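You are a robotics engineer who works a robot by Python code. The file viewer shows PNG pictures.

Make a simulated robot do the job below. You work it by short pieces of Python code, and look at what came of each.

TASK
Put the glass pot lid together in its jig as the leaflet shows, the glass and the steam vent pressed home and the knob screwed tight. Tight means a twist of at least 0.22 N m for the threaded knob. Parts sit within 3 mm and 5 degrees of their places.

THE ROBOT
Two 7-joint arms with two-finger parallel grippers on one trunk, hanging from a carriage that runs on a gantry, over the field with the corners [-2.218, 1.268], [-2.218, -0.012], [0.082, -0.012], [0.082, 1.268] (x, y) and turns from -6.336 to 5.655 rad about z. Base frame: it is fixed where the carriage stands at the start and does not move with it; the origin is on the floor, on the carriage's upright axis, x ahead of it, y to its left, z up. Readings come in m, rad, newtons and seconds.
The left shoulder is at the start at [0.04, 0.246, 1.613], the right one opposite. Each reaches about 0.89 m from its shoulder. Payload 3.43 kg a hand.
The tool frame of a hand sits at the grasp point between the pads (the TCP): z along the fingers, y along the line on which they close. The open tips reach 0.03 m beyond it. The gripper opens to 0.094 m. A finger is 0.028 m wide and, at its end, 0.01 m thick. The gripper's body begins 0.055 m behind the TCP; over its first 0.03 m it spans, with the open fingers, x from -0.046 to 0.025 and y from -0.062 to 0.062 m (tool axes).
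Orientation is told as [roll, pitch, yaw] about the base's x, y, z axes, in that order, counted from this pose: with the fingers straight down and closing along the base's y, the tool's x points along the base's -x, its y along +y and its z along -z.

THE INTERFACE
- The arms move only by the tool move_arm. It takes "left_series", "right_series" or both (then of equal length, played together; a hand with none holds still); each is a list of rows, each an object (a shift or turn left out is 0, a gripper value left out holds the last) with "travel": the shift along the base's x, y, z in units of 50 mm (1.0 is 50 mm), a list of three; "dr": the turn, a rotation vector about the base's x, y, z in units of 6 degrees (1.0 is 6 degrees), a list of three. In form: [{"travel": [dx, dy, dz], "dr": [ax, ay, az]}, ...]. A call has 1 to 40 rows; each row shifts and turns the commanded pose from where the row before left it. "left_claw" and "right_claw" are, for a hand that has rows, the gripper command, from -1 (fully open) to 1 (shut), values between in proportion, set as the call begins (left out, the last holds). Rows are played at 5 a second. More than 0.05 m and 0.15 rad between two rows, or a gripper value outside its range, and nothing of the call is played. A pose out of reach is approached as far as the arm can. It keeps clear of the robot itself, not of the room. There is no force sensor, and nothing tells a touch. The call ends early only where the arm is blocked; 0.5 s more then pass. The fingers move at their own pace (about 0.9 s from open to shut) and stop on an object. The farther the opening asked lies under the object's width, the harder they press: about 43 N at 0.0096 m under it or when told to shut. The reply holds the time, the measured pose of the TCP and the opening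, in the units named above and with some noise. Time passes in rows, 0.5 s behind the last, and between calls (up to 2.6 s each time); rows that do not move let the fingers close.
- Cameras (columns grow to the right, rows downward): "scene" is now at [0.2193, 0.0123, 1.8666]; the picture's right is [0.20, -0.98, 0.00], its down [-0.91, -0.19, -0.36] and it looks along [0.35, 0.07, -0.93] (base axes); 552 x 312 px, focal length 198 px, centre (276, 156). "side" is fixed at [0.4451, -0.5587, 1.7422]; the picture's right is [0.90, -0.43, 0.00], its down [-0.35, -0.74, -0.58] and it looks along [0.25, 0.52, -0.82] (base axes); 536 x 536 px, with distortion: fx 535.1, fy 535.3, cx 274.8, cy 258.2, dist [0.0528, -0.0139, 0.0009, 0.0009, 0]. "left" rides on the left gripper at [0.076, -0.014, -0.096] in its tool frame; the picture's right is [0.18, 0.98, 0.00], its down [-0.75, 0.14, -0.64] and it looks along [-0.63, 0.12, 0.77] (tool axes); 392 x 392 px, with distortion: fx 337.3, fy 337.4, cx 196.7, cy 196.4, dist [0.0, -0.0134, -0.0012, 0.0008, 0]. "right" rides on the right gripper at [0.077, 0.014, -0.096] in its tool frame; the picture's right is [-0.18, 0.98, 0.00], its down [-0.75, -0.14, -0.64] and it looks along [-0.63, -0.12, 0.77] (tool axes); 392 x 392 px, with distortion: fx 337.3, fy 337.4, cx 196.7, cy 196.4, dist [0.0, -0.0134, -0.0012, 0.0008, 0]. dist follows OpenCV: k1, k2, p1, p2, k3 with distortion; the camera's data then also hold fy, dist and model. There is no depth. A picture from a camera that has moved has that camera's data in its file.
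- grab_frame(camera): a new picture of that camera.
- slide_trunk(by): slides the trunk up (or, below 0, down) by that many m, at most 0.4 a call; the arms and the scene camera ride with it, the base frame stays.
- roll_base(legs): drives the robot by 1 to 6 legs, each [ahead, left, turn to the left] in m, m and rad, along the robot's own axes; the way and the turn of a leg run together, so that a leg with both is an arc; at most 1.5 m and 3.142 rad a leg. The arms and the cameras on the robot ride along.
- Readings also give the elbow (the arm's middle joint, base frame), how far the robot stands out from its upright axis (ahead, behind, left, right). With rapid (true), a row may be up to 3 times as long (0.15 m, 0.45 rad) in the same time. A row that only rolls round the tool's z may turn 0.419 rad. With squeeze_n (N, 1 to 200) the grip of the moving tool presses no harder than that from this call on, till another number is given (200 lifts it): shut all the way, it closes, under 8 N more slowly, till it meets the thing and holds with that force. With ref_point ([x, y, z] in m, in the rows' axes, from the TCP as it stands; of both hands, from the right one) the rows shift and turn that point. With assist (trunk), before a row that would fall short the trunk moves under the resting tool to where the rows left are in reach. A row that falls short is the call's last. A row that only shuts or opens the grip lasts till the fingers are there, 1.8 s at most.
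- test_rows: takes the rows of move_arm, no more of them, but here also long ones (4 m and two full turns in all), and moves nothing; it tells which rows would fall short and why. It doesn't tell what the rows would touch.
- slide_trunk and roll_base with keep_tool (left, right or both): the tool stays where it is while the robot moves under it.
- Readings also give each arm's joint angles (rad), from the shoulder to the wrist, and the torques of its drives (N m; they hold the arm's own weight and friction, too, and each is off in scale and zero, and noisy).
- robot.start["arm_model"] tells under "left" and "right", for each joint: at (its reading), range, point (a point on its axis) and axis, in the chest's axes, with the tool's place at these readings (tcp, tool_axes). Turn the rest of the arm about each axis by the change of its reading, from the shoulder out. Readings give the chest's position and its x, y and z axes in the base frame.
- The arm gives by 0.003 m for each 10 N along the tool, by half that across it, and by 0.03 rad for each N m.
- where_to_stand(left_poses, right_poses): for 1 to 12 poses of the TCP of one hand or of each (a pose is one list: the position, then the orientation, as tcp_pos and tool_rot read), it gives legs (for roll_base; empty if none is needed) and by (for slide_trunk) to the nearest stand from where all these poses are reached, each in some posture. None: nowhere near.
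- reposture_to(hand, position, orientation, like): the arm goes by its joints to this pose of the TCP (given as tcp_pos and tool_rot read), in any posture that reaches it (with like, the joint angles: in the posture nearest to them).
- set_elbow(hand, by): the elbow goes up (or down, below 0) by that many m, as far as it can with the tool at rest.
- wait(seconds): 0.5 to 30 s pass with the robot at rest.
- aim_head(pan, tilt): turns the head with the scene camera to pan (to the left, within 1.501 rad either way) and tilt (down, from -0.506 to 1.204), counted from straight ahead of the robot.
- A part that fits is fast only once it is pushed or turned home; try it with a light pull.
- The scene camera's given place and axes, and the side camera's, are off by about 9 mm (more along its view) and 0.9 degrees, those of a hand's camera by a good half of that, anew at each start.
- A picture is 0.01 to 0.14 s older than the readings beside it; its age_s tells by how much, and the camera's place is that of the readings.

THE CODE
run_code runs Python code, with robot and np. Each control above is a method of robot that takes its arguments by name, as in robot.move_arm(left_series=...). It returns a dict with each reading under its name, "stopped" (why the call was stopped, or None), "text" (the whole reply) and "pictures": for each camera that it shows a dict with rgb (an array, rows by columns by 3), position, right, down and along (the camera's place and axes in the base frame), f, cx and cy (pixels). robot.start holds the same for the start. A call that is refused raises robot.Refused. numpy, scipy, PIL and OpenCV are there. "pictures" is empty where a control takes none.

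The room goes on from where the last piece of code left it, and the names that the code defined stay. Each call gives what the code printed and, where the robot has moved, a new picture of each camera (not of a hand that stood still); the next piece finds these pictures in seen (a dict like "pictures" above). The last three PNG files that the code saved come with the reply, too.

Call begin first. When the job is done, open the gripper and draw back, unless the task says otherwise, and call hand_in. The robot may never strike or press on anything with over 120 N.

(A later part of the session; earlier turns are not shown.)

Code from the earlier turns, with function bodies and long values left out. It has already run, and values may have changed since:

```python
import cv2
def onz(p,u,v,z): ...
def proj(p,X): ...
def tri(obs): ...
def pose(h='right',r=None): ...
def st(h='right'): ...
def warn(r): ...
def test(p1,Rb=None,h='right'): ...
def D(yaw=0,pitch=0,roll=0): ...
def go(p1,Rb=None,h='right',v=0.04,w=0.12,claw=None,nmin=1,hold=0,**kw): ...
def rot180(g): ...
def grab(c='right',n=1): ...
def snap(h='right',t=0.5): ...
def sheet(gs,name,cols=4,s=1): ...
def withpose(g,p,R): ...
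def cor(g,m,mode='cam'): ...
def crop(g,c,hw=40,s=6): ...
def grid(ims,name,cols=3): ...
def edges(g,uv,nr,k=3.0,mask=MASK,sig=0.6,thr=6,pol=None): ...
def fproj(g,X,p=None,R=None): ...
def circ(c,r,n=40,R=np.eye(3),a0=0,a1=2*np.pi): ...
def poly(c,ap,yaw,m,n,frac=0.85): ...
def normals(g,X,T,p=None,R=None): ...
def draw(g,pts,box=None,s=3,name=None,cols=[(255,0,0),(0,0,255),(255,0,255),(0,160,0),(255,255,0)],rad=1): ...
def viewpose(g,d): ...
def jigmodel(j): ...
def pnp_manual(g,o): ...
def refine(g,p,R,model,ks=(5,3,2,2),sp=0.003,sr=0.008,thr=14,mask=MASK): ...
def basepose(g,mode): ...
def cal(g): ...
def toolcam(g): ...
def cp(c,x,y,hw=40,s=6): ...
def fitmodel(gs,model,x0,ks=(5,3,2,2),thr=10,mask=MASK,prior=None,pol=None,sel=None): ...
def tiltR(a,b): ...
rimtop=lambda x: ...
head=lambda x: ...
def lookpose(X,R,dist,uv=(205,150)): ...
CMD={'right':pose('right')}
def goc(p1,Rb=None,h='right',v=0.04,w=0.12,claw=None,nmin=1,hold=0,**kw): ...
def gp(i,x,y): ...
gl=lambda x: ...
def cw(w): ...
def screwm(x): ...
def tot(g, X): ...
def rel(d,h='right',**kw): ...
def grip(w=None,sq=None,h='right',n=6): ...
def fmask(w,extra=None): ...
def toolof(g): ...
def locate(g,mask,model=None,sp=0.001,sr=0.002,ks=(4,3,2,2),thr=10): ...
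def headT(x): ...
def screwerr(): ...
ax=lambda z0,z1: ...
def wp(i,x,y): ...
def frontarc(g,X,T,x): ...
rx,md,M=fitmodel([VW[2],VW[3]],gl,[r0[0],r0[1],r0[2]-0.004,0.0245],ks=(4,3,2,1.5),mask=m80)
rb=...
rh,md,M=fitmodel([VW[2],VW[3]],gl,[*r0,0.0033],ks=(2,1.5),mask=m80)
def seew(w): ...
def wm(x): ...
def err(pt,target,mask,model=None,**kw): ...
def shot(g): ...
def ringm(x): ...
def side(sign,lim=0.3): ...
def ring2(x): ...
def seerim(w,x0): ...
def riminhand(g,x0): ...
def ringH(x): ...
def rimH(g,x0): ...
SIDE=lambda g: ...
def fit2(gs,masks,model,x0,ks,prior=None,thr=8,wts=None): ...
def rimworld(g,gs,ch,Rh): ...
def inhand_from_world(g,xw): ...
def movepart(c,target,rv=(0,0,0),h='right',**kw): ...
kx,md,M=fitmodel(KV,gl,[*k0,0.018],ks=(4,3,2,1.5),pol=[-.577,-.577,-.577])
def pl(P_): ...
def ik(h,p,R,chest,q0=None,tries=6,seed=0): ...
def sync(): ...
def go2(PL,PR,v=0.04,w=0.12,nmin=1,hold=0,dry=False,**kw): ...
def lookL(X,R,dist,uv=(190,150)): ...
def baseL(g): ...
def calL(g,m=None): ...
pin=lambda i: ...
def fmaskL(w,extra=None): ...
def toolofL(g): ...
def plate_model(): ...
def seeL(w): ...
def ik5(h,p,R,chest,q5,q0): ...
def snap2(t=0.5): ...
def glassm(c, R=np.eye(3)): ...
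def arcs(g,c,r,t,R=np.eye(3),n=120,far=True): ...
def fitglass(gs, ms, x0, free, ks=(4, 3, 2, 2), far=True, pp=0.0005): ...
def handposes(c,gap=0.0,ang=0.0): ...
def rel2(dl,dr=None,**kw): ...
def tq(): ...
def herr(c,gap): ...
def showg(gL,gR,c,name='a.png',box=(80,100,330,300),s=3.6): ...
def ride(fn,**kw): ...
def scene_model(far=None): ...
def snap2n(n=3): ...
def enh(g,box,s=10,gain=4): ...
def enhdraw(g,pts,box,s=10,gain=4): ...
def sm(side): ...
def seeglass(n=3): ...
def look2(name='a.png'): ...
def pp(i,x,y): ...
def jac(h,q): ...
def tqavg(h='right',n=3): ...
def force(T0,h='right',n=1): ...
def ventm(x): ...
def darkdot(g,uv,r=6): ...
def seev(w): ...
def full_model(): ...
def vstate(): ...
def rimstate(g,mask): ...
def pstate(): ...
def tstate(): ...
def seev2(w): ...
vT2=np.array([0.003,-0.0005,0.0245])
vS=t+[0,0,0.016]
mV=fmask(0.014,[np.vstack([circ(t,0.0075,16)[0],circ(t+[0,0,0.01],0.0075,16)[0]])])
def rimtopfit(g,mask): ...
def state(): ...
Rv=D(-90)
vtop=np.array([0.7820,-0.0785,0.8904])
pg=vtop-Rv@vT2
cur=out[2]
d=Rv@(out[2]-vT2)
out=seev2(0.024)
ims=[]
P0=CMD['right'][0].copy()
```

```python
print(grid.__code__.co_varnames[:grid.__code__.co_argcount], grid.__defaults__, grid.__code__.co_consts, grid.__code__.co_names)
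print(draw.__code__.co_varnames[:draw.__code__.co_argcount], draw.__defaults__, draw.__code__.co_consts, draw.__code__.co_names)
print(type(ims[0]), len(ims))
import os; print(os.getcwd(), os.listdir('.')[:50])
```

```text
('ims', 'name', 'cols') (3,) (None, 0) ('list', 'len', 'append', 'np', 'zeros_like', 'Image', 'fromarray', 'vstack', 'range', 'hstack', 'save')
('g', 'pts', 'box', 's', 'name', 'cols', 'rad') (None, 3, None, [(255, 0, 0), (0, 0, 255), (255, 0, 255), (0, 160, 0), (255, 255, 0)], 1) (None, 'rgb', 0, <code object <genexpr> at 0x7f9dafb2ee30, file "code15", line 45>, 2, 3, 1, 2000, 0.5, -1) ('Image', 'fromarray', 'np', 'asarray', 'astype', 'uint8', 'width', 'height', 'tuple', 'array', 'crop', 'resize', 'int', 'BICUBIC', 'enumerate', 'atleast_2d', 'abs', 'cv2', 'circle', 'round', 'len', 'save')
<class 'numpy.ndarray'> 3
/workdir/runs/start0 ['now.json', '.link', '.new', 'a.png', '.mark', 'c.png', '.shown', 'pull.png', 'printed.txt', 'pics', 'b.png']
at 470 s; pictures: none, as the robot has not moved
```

View /workdir/runs/start0/pull.png

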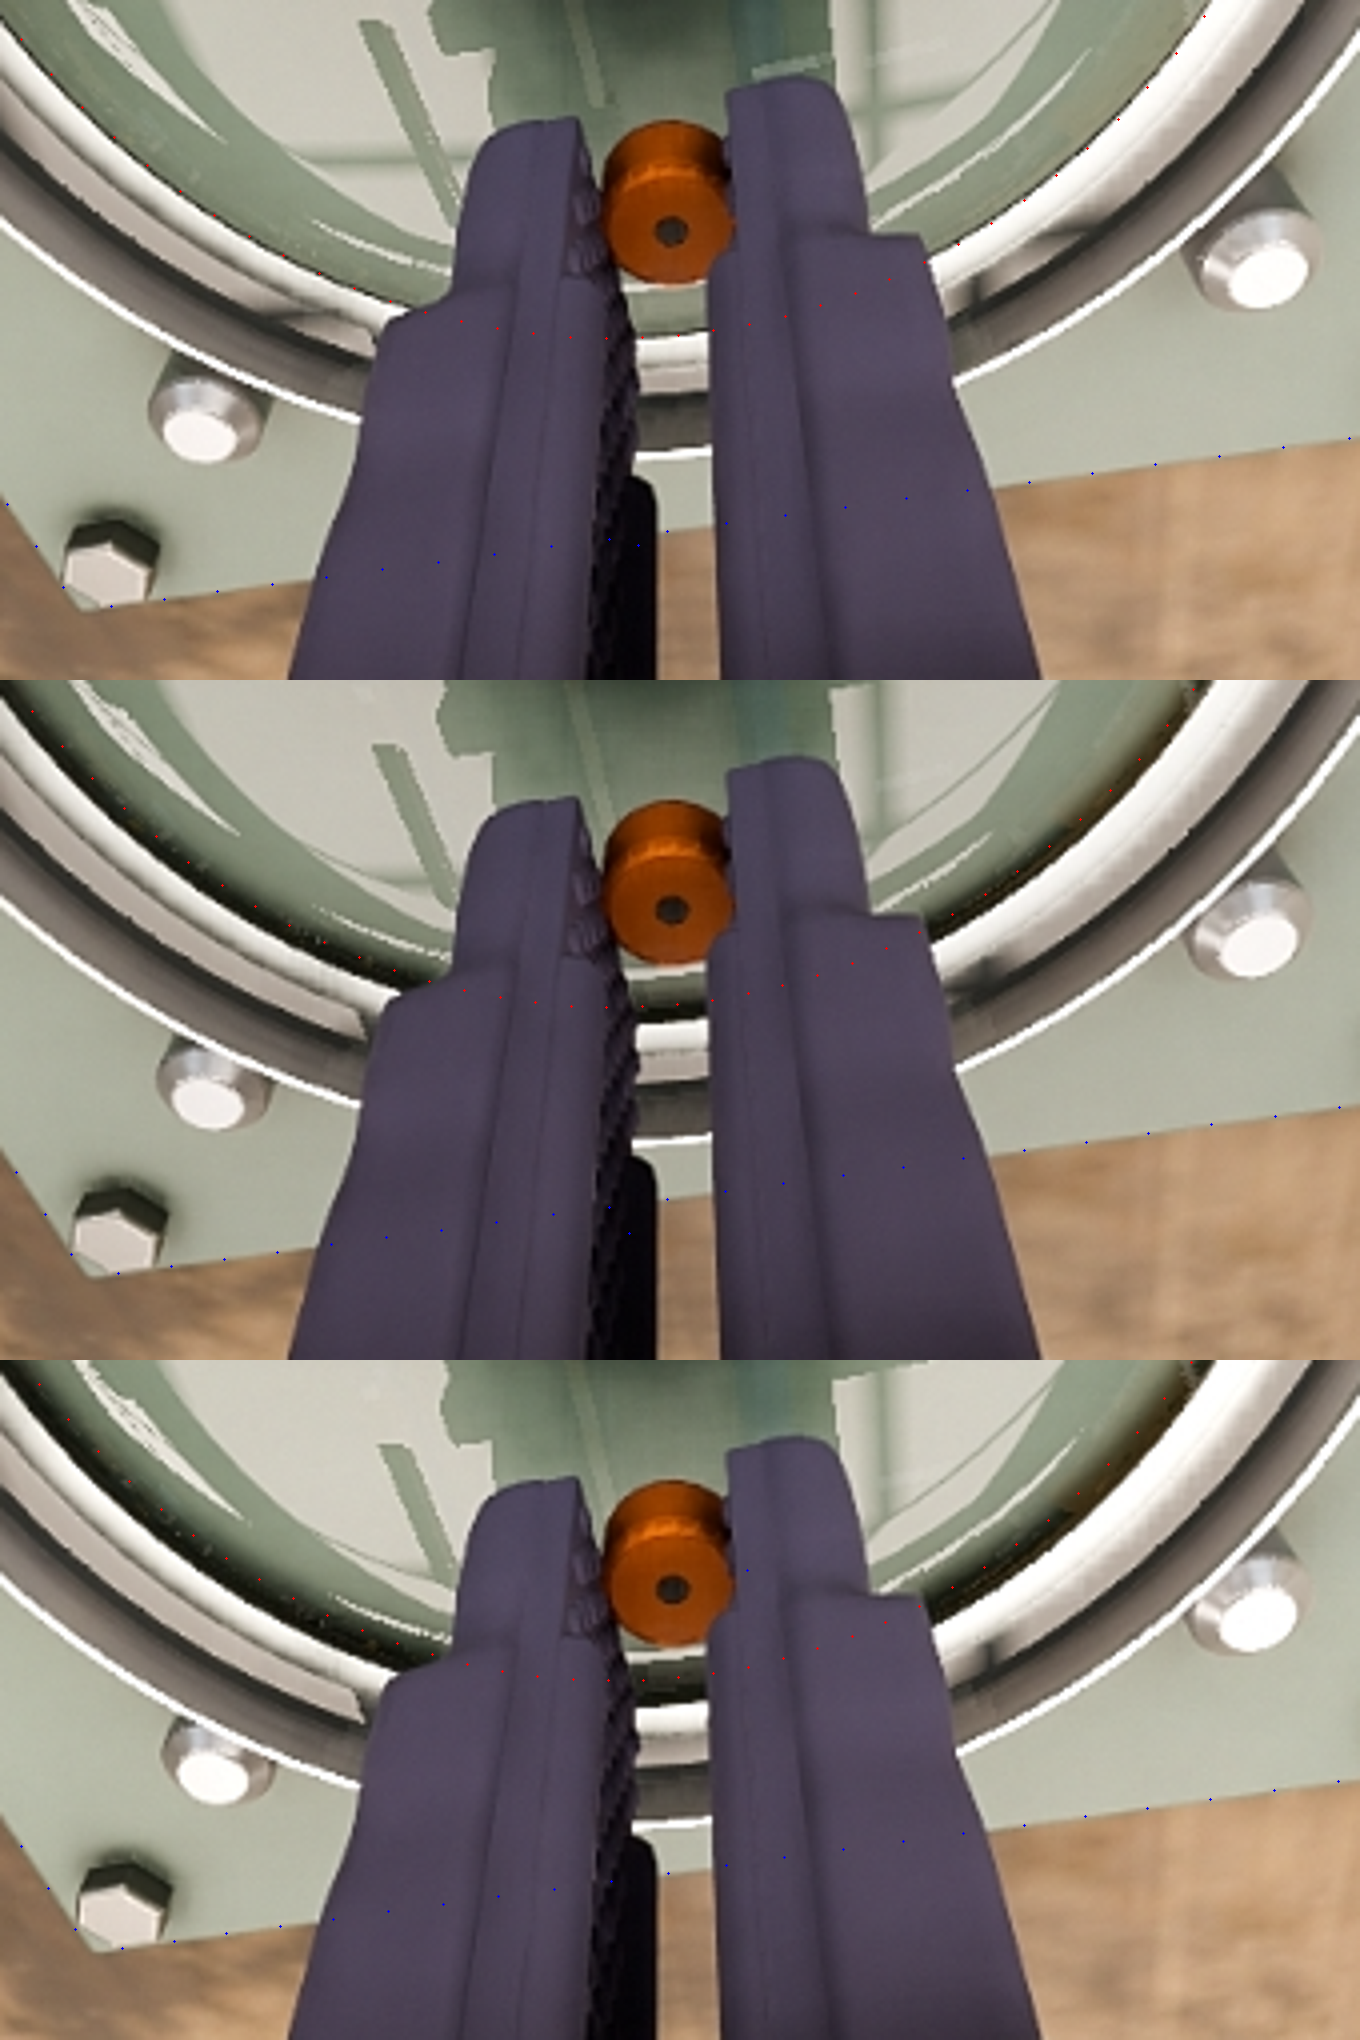

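```python
ims=[]
rel([0,0,-0.003],v=0.003); pstate()
goc(P0+[0,0,-0.0007],v=0.002); pstate()
grip(0.024,n=6)
out=seev2(0.024)
rel([0,0,0.04],v=0.02)
out=seev2(0.024)
grid(ims,'a.png',1)
```

```text
stem [ 0.39 -1.3  -5.02] F [-0.   0.1  2.7] rim centre lift mm [ 1.67 -0.26]
stem [ 0.03 -1.6  -6.53] F [-0.2  0.2  0.7] rim centre lift mm [2.25 2.42]
width 0.0236
vent [ 0.7815 -0.0796  0.8904] in tool [ 3.66 -0.54 23.  ]
vent [ 0.7823 -0.079   0.8904] in tool [ 2.81 -1.08 64.6 ]
at 478 s; pictures: scene, right, side, a.png
```

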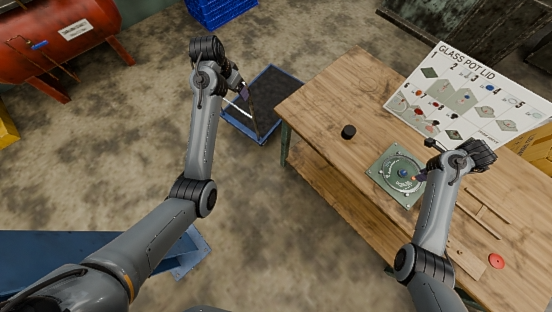

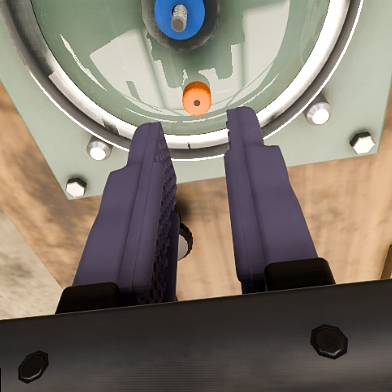

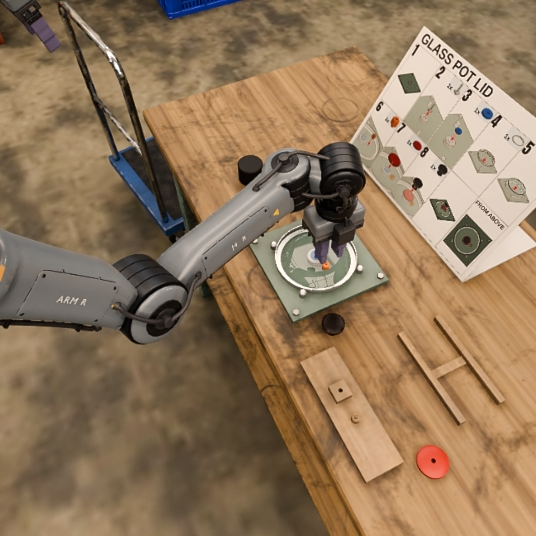

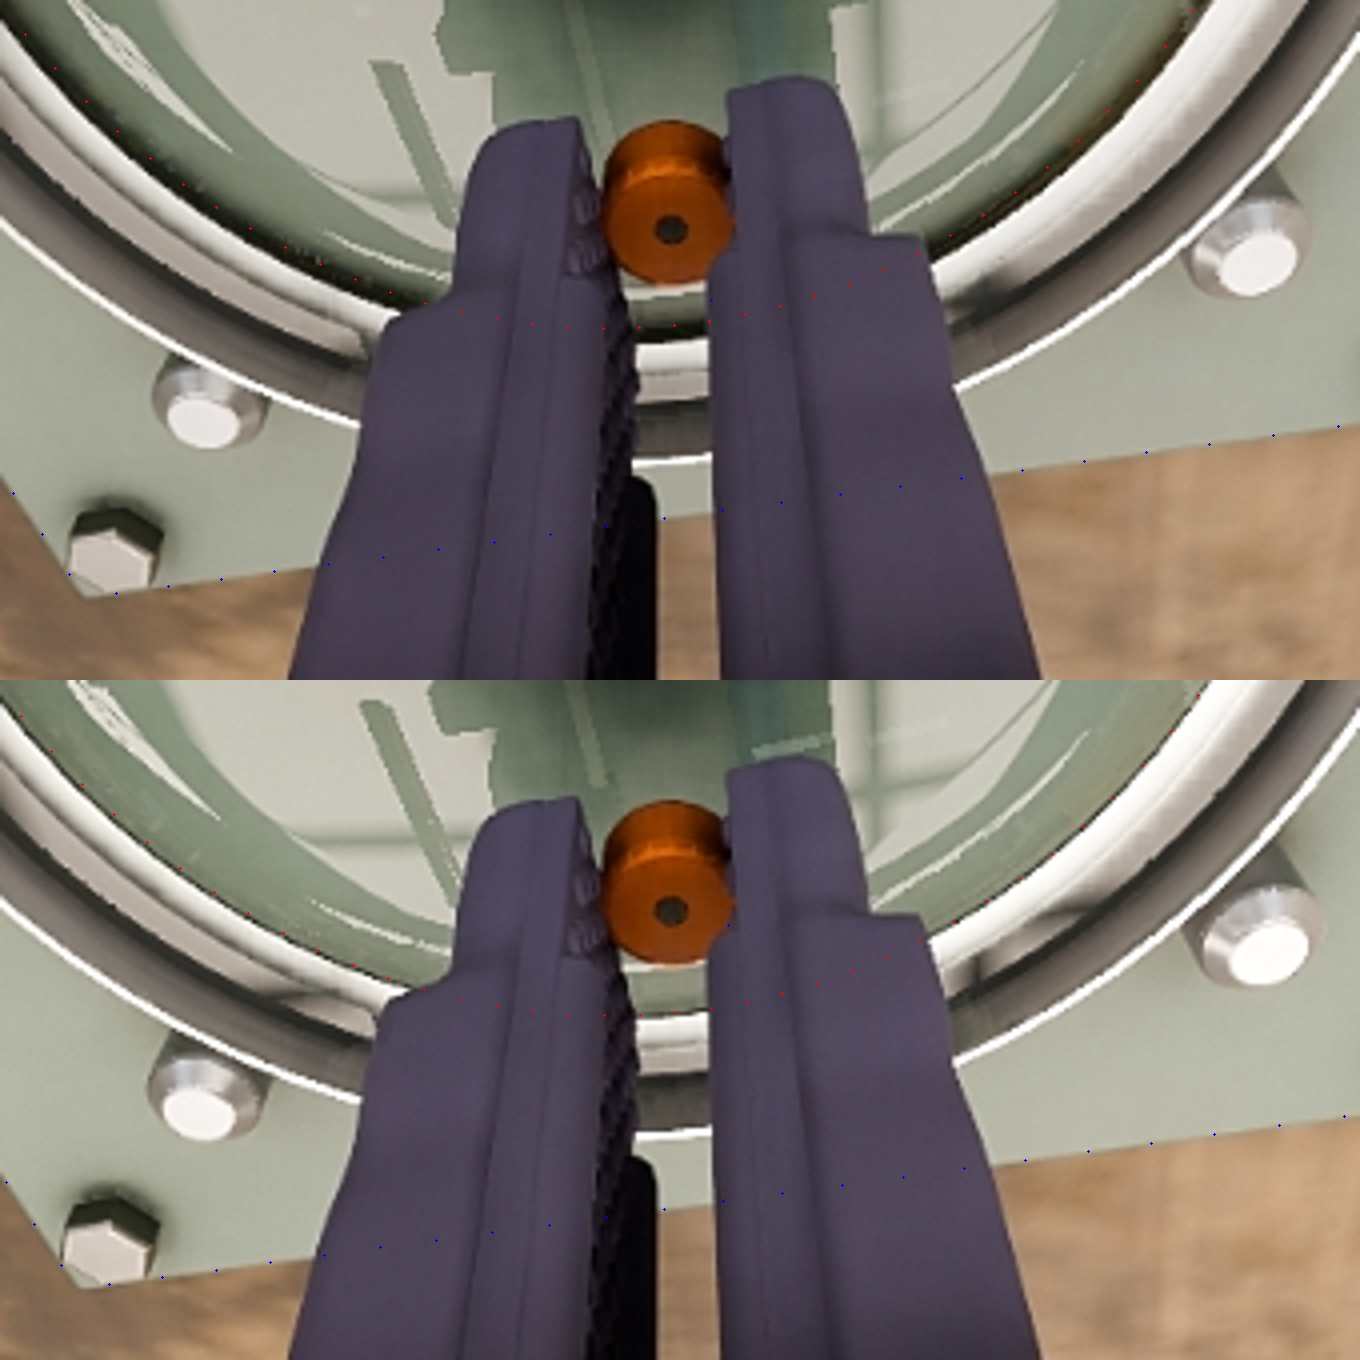

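```python
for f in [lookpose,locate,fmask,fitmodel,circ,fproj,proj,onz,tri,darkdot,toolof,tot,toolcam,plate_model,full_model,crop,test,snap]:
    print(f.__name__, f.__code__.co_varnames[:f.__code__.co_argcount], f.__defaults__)
print(rx,rb,rh,kx)
TIP=np.array([0.7817,-0.0416,0.8997])
gsT=[]
rel([0,0,0.02],v=0.03,claw=cw(0.07))
for yaw in [-120,-60,0]:
    R=D(yaw)
    p=lookpose(np.array([0.7817,-0.0416,0.885]),R,0.20,(196,120))
    print(yaw,p)
```

```text
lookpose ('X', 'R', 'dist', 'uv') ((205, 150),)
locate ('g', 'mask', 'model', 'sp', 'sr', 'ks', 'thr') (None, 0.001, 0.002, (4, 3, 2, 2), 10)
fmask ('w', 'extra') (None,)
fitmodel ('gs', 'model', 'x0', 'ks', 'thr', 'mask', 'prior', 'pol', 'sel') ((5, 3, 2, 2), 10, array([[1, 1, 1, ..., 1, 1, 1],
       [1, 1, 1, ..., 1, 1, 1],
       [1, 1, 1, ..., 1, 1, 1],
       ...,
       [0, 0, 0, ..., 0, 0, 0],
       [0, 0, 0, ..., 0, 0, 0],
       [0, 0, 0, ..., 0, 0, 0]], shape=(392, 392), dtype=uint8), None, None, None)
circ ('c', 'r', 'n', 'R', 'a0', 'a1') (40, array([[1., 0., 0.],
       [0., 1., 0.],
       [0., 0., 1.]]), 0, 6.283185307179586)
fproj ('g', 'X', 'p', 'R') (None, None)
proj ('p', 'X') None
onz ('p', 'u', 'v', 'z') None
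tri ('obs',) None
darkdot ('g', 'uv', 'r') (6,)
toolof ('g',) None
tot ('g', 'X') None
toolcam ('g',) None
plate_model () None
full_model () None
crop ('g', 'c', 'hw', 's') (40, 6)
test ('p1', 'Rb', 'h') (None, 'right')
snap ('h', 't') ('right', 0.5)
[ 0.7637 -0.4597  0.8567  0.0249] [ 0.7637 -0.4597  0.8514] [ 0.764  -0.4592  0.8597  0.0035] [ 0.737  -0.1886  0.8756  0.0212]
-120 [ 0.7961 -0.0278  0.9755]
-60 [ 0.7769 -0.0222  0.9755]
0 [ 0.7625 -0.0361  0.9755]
at 478 s; pictures: scene, right, side
```

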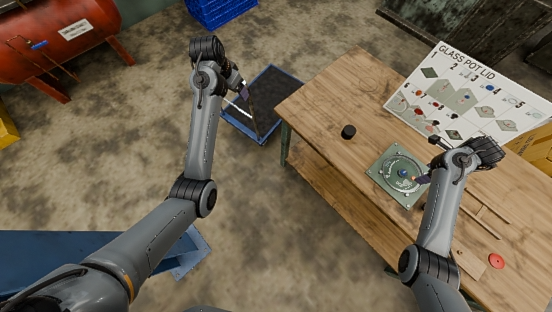

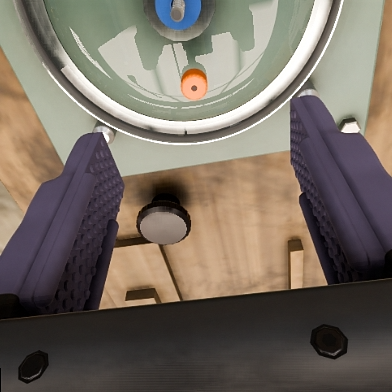

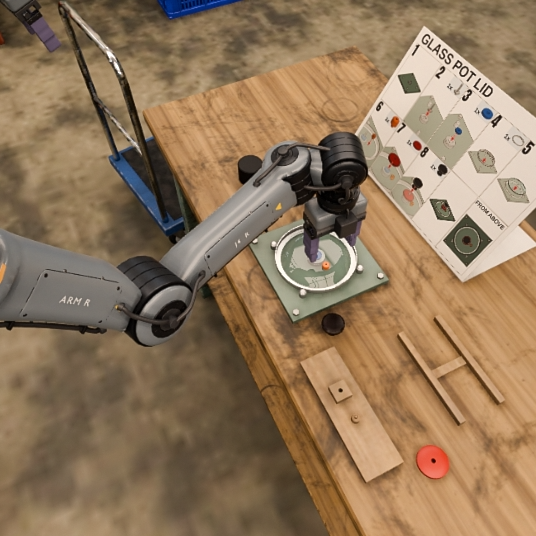

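```python
gsT=[];ims=[]
for yaw in [-120,-60,0]:
    R=D(yaw)
    p=lookpose(np.array([0.7817,-0.0416,0.885]),R,0.20,(196,120))
    goc(p,R,v=0.04)
    o=locate(cal(snap()),fmask(0.07),plate_model())
    g=o[0] if isinstance(o,tuple) else o
    gsT.append(g)
    uv=proj(g,TIP); uv=np.ravel(uv)
    print(yaw,uv,type(o))
    ims.append(draw(g,[np.array([uv])],(int(uv[0])-45,int(uv[1])-60,int(uv[0])+45,int(uv[1])+30),5))
grid(ims,'b.png',3)
```

```text
-120 [202.9581 131.1645] <class 'dict'>
-60 [201.8773 136.9998] <class 'dict'>
0 [192.8704 138.072 ] <class 'dict'>
at 486 s; pictures: scene, right, side, b.png
```

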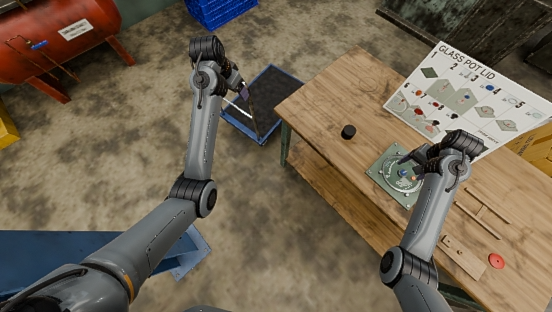

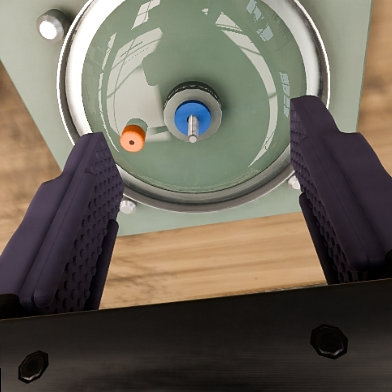

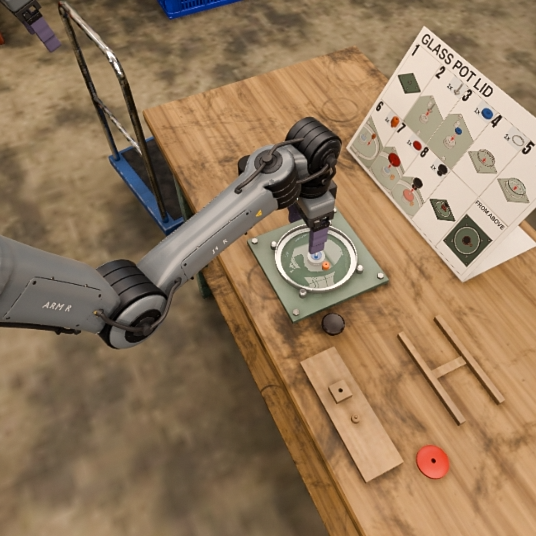

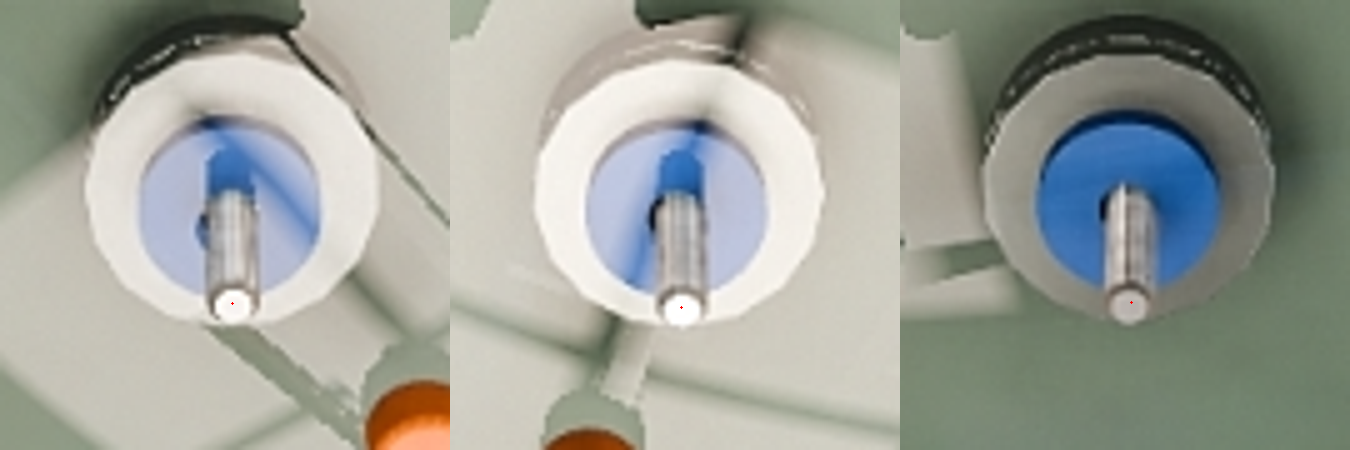

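```python
RD=np.array([0.7637,-0.4597,0.8567])
Rr=D(-60)
p=np.array([RD[0],RD[1],0.93])
print(test(np.array([0.7625,-0.0361,1.0]),D(0)))
rel([0,0,0.02],v=0.04)
print(test(np.array([RD[0],RD[1],0.995]),Rr))
```

```text
every row is in reach
None
every row is in reach
None
at 487 s; pictures: scene, right, side
```

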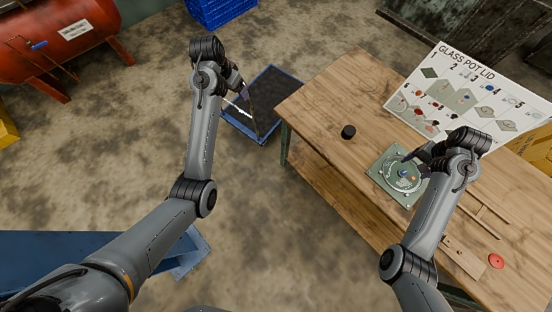

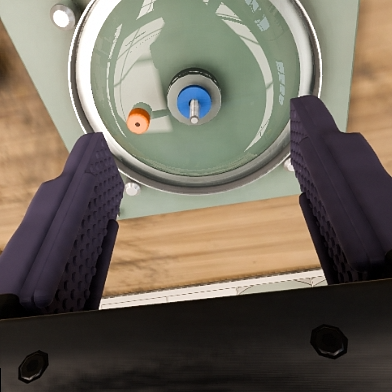

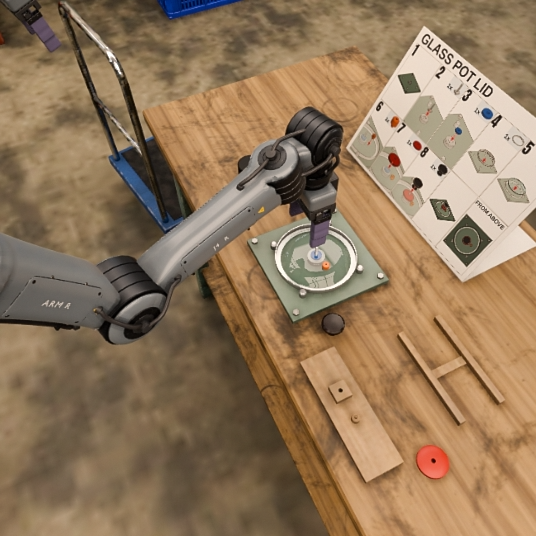

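```python
Rr=D(-90)
goc(np.array([RD[0],RD[1],0.995]),Rr,v=0.1)
test(np.array([RD[0],RD[1],0.882]),Rr)
goc(np.array([RD[0],RD[1],0.925]),Rr,v=0.05,claw=cw(0.064))
g=cal(snap())
print(pose('right'), st('right'))
def discmodel(x):
    return [circ(x[:3],0.0249,48)]
print(toolof(g))
draw(g,[proj(g,circ(RD,0.0249,48)),proj(g,np.array([[0.764,-0.4592,0.8597]]))],(120,60,290,230),5,'a.png');
```

```text
every row is in reach
right t 491.5 p [ 0.7588 -0.4569  0.9275] rpy [  0.1   0.2 -90.1] w 0.0639 q [0.307, 0.511, 0.99, 0.995, 0.382, -1.585, 0.744] elb [0.4542, -0.2774, 1.1442] chest [0.0827, -0.0074, 1.409]
(array([ 0.7588, -0.4569,  0.9275]), array([[ 0.0022,  1.    ,  0.002 ],
       [ 1.    , -0.0022,  0.003 ],
       [ 0.003 ,  0.002 , -1.    ]])) None
(array([ 0.759 , -0.4572,  0.9273]), array([[ 0.0035,  1.    ,  0.0017],
       [ 1.    , -0.0035,  0.0019],
       [ 0.0019,  0.0017, -1.    ]]))
Traceback (most recent call last):
  File "code104", line 11, in <module>
    draw(g,[proj(g,circ(RD,0.0249,48)),proj(g,np.array([[0.764,-0.4592,0.8597]]))],(120,60,290,230),5,'a.png');
            ~~~~^^^^^^^^^^^^^^^^^^^^^^
  File "code2", line 18, in proj
    uv,_=cv2.projectPoints(Xc,np.zeros(3),np.zeros(3),K,d)
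         ~~~~~~~~~~~~~~~~~^^^^^^^^^^^^^^^^^^^^^^^^^^^^^^^^
cv2.error: OpenCV(4.12.0) /io/opencv/modules/calib3d/src/calibration_base.cpp:1490: error: (-215:Assertion failed) npoints >= 0 && (depth == CV_32F || depth == CV_64F) in function 'projectPoints'
at 492 s; pictures: scene, right, side
```

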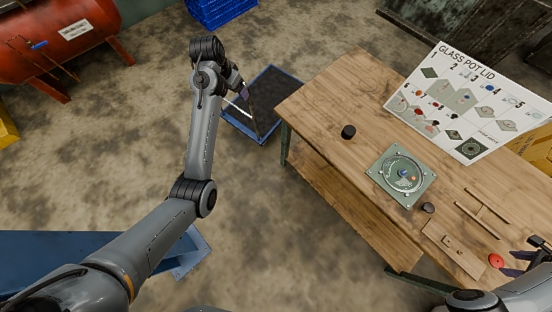

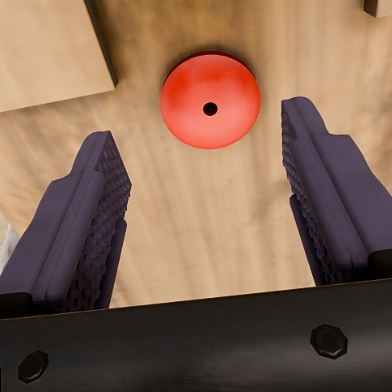

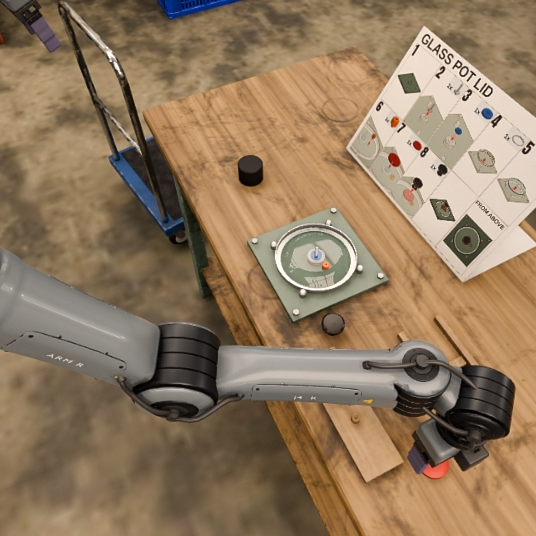

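```python
c_=circ(RD,0.0249,8); print(type(c_),len(c_),[np.shape(a) for a in c_])
pm=plate_model(); print(type(pm),len(pm),[np.shape(a) for a in pm] if len(pm)<6 else np.shape(pm[0]))
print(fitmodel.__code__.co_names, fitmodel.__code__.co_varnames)
print(CMD['right'][0], pose('right')[0])
draw(g,[proj(g,circ(RD,0.0249,48)[0]),proj(g,np.array([[0.764,-0.4592,0.8597]]))],(140,35,280,165),6,'a.png');
```

```text
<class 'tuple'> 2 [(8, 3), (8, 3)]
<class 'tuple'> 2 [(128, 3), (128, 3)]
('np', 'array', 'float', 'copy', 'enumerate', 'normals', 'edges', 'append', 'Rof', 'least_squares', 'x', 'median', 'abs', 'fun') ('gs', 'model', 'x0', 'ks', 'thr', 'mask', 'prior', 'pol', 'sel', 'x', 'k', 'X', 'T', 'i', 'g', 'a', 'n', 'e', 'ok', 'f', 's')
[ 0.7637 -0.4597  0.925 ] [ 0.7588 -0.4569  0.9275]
at 492 s; pictures: a.png
```

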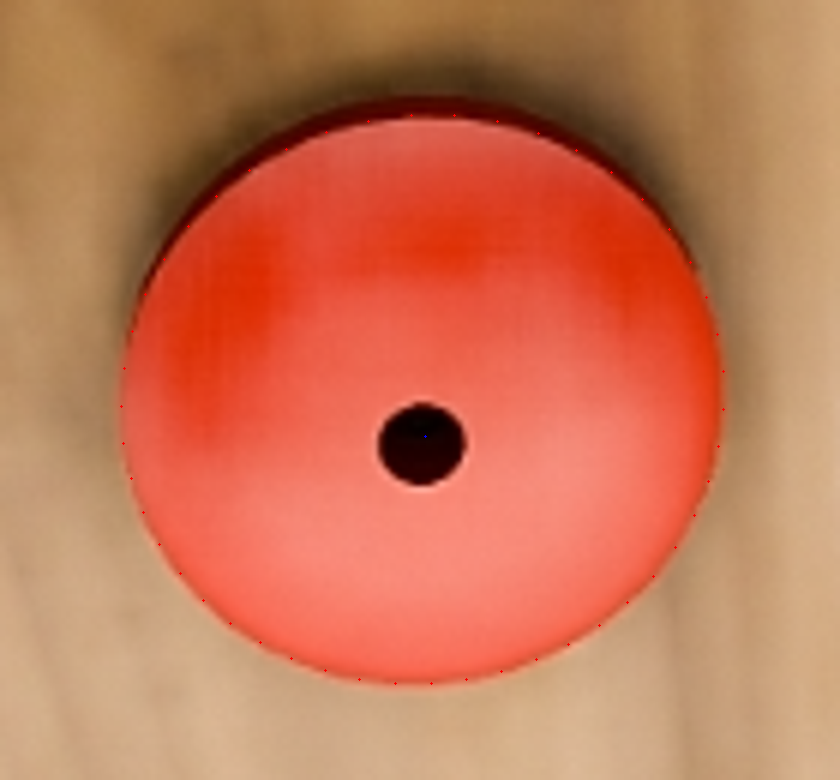

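```python
sync()
print(CMD['right'])
def seed(w=0.064,show=True):
    g=cal(snap())
    o=fitmodel([g],lambda x: circ(x[:3],0.0249,60),RD.copy(),ks=(4,3,2),mask=fmask(w))
    x=o[0] if isinstance(o,tuple) else o
    t=tot(g,x[:3])
    print('disc',x.round(4),'in tool',(t*1000).round(2), 'tcp',toolof(g)[0].round(4))
    if show: 
        uv=np.ravel(proj(g,x[:3]))
        draw(g,[proj(g,circ(x[:3],0.0249,48)[0])],(int(uv[0])-110,max(0,int(uv[1])-80),int(uv[0])+110,int(uv[1])+80),5,'a.png')
    return g,x,t
g,x,t=seed()
dT=np.array([0,-0.0004,0.0255])
d=Rr@(t-dT)
goc(CMD['right'][0]+d+[0,0,0.012],Rr,v=0.03)
g,x,t=seed()
```

```text
(array([ 0.7588, -0.4569,  0.9275]), array([[ 0.0022,  1.    ,  0.002 ],
       [ 1.    , -0.0022,  0.003 ],
       [ 0.003 ,  0.002 , -1.    ]]))
disc [ 0.7636 -0.4597  0.8571] in tool [-2.71  4.55 70.22] tcp [ 0.759  -0.4571  0.9273]
disc [ 0.7636 -0.4596  0.8567] in tool [ 0.17 -0.54 37.  ] tcp [ 0.7643 -0.4597  0.8937]
at 494 s; pictures: scene, right, side, a.png
```

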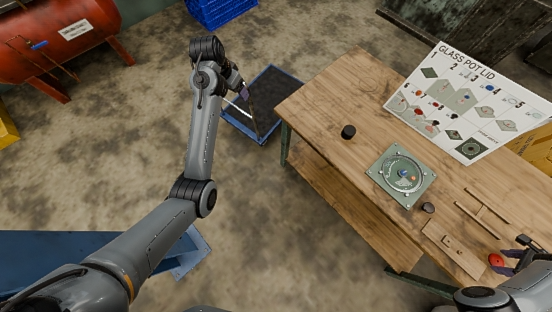

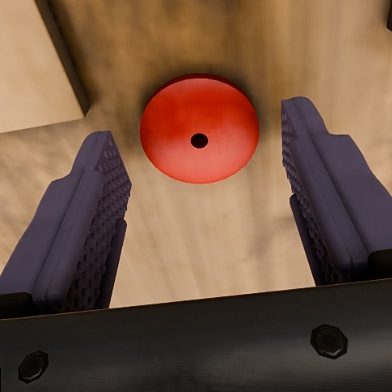

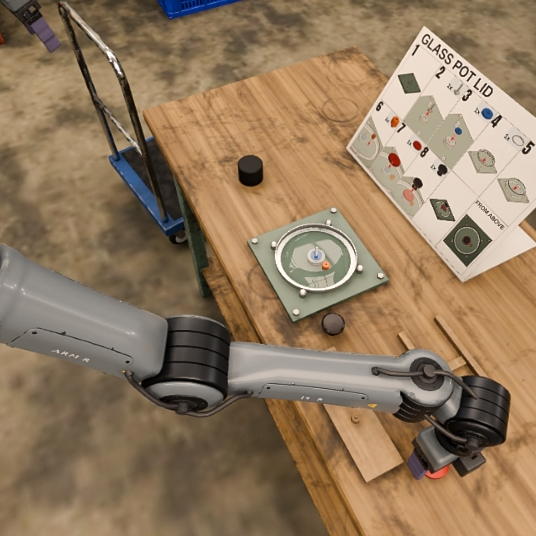

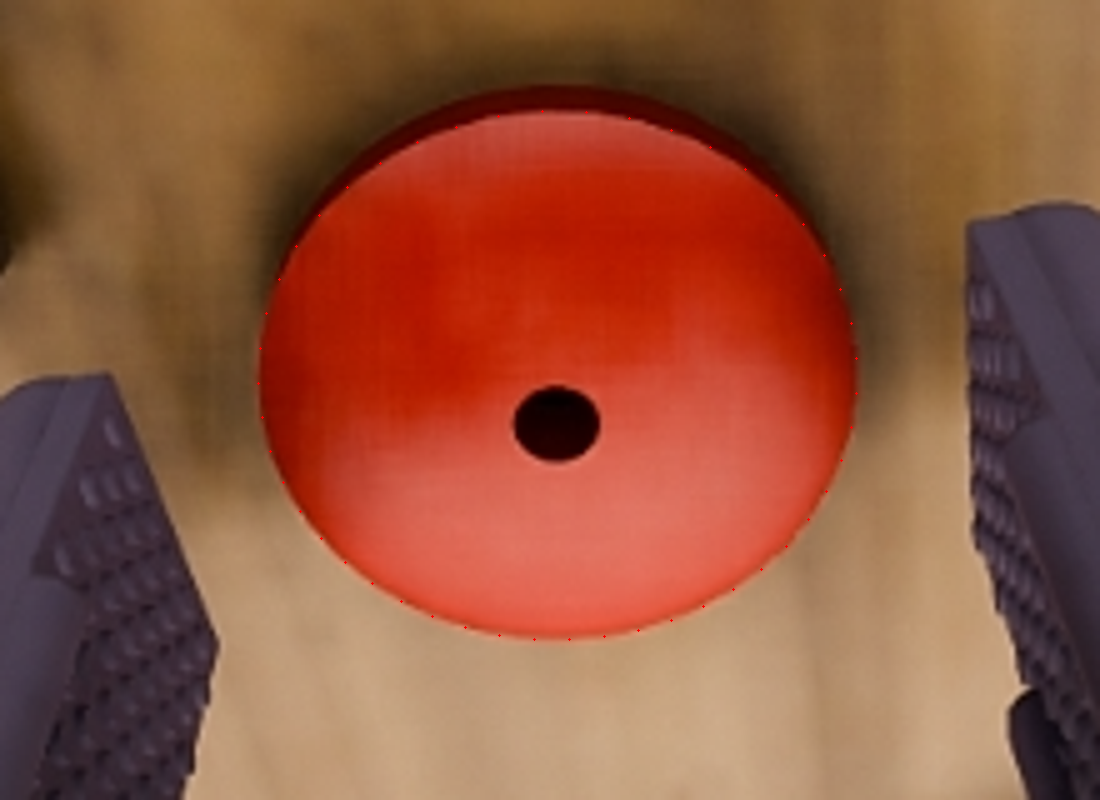

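```python
T0=tqavg()
d=Rr@(t-dT)
goc(CMD['right'][0]+d+[0,0,0.002],Rr,v=0.01)
g,x,t=seed(show=False)
print(force(T0))
d=Rr@(t-dT)
goc(CMD['right'][0]+d,Rr,v=0.004)
g,x,t=seed()
print(force(T0))
```

```text
disc [ 0.7636 -0.46    0.8571] in tool [-0.64 -1.18 26.55] tcp [ 0.765  -0.4593  0.8836]
(array([ 0.1771,  0.2166, -0.3723]), array([ 0.0667, -0.0567, -0.3867, -0.3233, -0.02  , -0.01  , -0.0333]))
disc [ 0.7642 -0.4604  0.8562] in tool [ 0.46 -0.23 25.57] tcp [ 0.7646 -0.4608  0.8817]
(array([0.2717, 0.192 , 0.0547]), array([ 0.3267, -0.2767, -0.0867,  0.1867,  0.06  ,  0.03  ,  0.0467]))
at 498 s; pictures: scene, right, side, a.png
```

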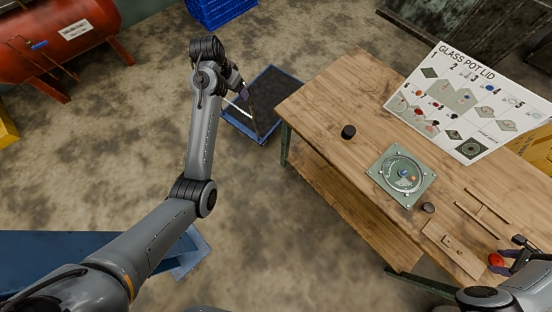

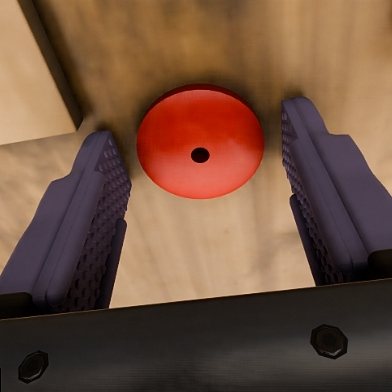

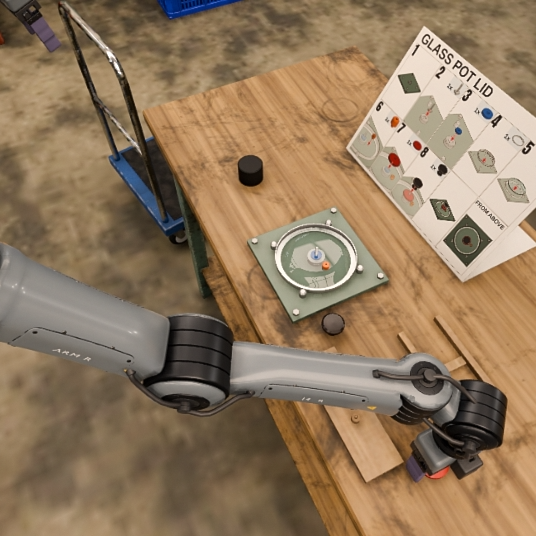

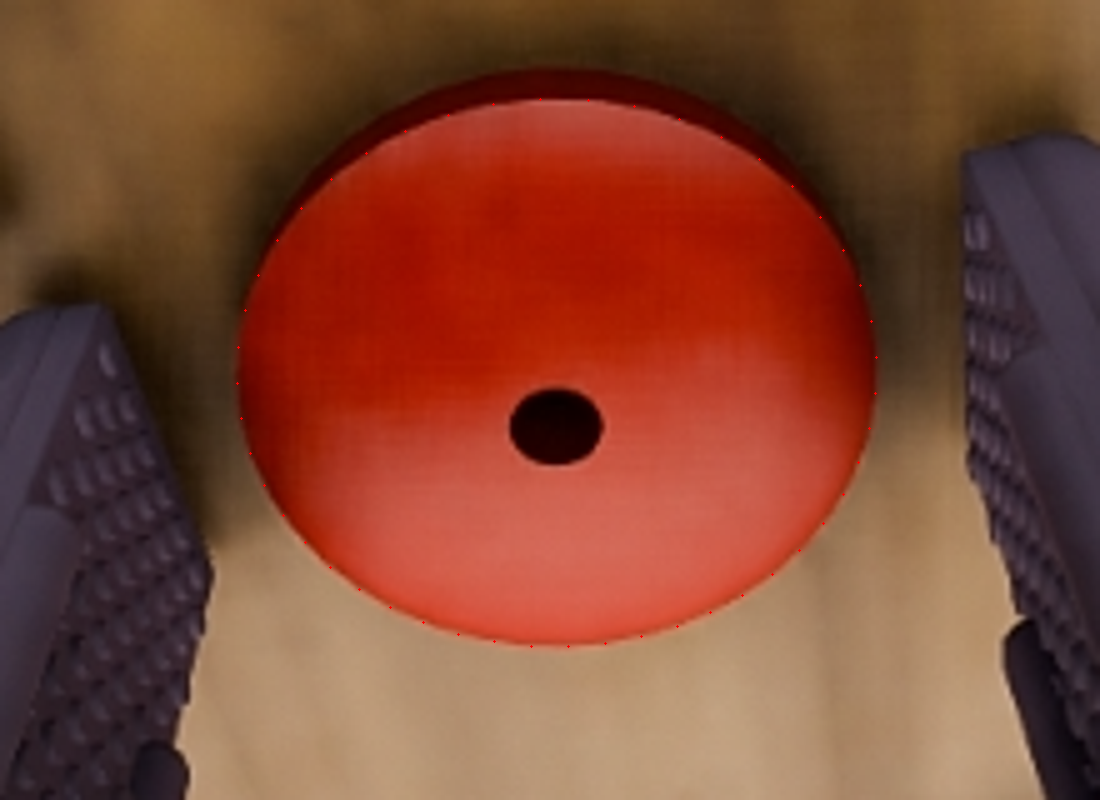

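```python
grip(None,15,n=9)
g,x,t=seed(0.05,show=False)
print(force(T0))
rel([0,0,0.015],v=0.01)
g=cal(snap())
gt=toolcam(g)
def fitdisc(g):
    gt=toolcam(g)
    from scipy.spatial.transform import Rotation as Ro
    m=lambda x: circ(x[:3],0.0249,72,Ro.from_rotvec([x[3],x[4],0]).as_matrix())
    o=fitmodel([gt],lambda x: circ(x[:3],0.0249,72),dT.copy(),ks=(4,3,2),mask=fmask(0.05))
    x=o[0] if isinstance(o,tuple) else o
    o2=fitmodel([gt],m,np.r_[x,0,0],ks=(3,2,2),mask=fmask(0.05))
    x2=o2[0] if isinstance(o2,tuple) else o2
    hc=x+np.array([0,0,-0.003])
    o3=fitmodel([gt],lambda y: circ(np.array([y[0],y[1],hc[2]]),0.0035,32),hc[:2].copy(),ks=(3,2,2))
    x3=o3[0] if isinstance(o3,tuple) else o3
    print('edge',(x*1000).round(2),'with tilt',(x2[:3]*1000).round(2),np.degrees(x2[3:]).round(1),'hole',(x3*1000).round(2))
    return gt,x,x2,np.r_[x3,hc[2]]
gt,x,x2,hT=fitdisc(g)
draw(gt,[proj(gt,circ(x,0.0249,48)[0]),proj(gt,circ(hT,0.0035,16)[0])],(100,70,310,230),5,'a.png');
```

```text
width 0.0481
disc [ 0.7639 -0.4604  0.8562] in tool [ 0.53 -0.48 25.51] tcp [ 0.7645 -0.4608  0.8817]
(array([ 0.219 ,  0.2817, -0.1964]), array([ 0.2967, -0.4167, -0.1167,  0.0267,  0.06  ,  0.01  , -0.0433]))
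edge [ 0.37 -0.45 25.78] with tilt [ 0.73 -0.46 25.15] [-0.4  0.7] hole [ 0.32 -0.55]
at 504 s; pictures: scene, right, side, a.png
```

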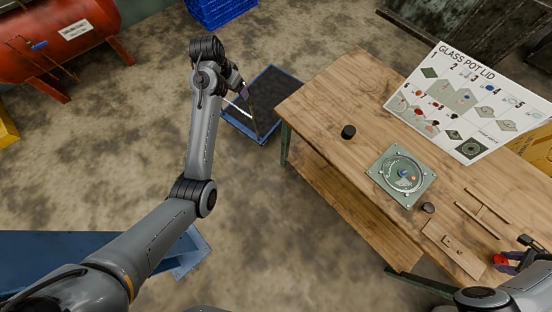

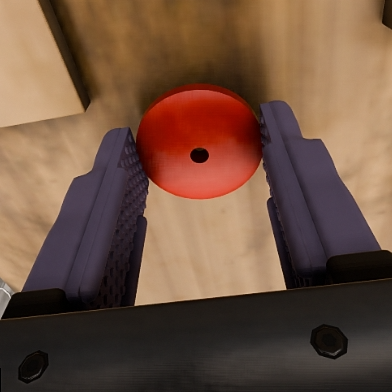

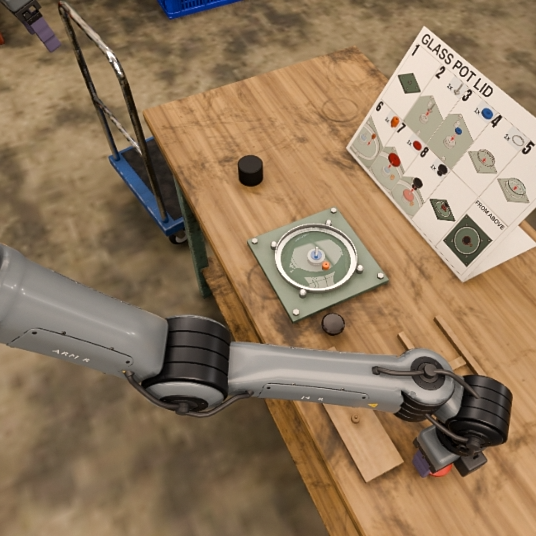

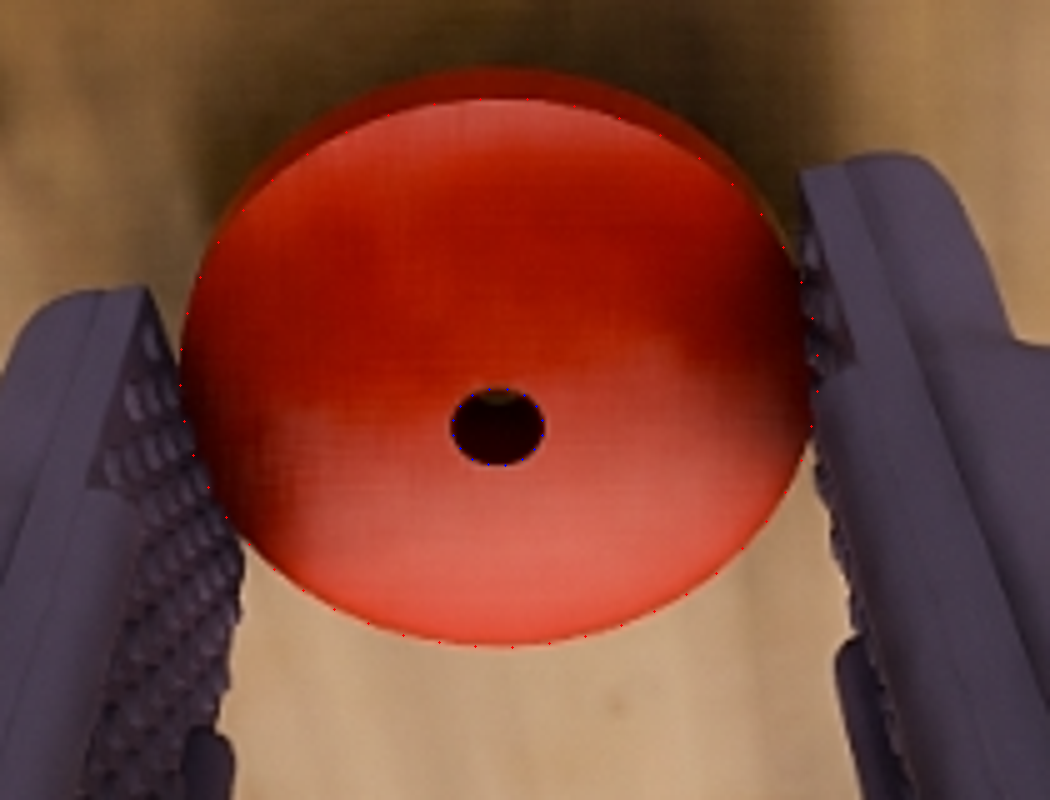

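```python
bT=np.array([0.00045,-0.0005,0.031])   # disc bottom centre in tool
goc(np.r_[CMD['right'][0][:2],0.975],Rr,v=0.05)
pt=TIP-Rr@bT
goc(np.r_[pt[:2],0.975],Rr,v=0.08)
goc(pt+[0,0,0.02],Rr,v=0.03)
g=cal(snap())
gt,x,x2,hT=fitdisc(g)
mD=fmask(0.05).copy()
uv=np.vstack([proj(gt,circ(x,0.027,48)[0]),proj(gt,circ(x+[0,0,0.006],0.027,48)[0])])
cv2.fillConvexPoly(mD,cv2.convexHull(uv.astype(np.int32)),0)
g,e=err(bT,TIP,mD,plate_model())
draw(g,[fproj(g,plate_model()[0]),proj(g,TIP[None])],(0,0,392,392),3,'a.png');
```

```text
Traceback (most recent call last):
  File "code109", line 5, in <module>
    goc(np.r_[pt[:2],0.975],Rr,v=0.08)
    ~~~^^^^^^^^^^^^^^^^^^^^^^^^^^^^^^^
  File "code23", line 10, in goc
    r=upd(robot.move_arm(**a,**kw)); warn(r)
          ~~~~~~~~~~~~~~^^^^^^^^^^
Refused: row 1 steps farther than a row can; nothing moved
at 505 s; pictures: scene, right, side
```

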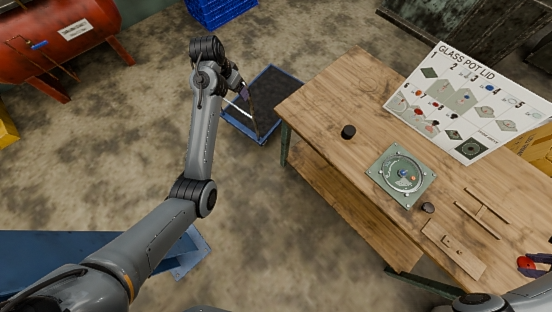

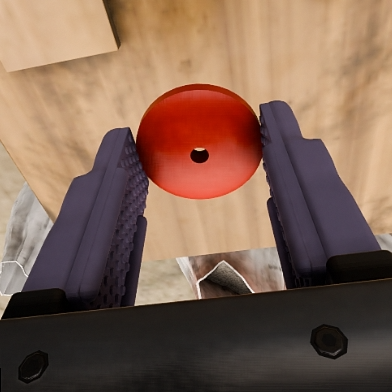

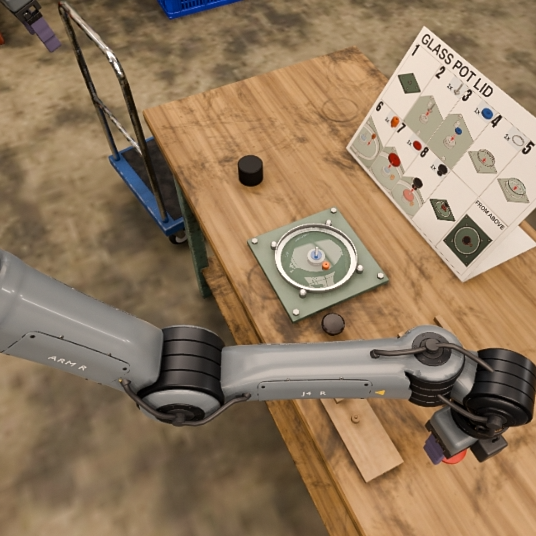

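```python
print(CMD['right'][0],pose('right')[0])
sync()
goc(np.r_[pt[:2],0.975],Rr,v=0.02)
goc(pt+[0,0,0.02],Rr,v=0.008)
g=cal(snap())
gt,x,x2,hT=fitdisc(g)
mD=fmask(0.05).copy()
uv=np.vstack([proj(gt,circ(x,0.027,48)[0]),proj(gt,circ(x+[0,0,0.006],0.027,48)[0])])
cv2.fillConvexPoly(mD,cv2.convexHull(uv.astype(np.int32)),0)
g,e=err(bT,TIP,mD,plate_model())
draw(g,[fproj(g,plate_model()[0]),proj(g,TIP[None])],(0,0,392,392),3,'a.png');
```

```text
[ 0.7628 -0.4601  0.975 ] [ 0.7669 -0.4609  0.9731]
edge [ 0.43 -0.52 25.55] with tilt [ 0.49 -0.5  25.43] [-0.1  0.1] hole [ 0.46 -0.52]
err mm [-2.53 -1.67 20.07] rpy [  0.3    0.28 -90.36] fit 0.12 30 read-cmd [-2.6 -0.8  1.1] vis-cmd [-2.7 -1.8  0.1] tq [18.62, 6.03, 0.97, 9.6]
at 511 s; pictures: scene, right, side, a.png
```

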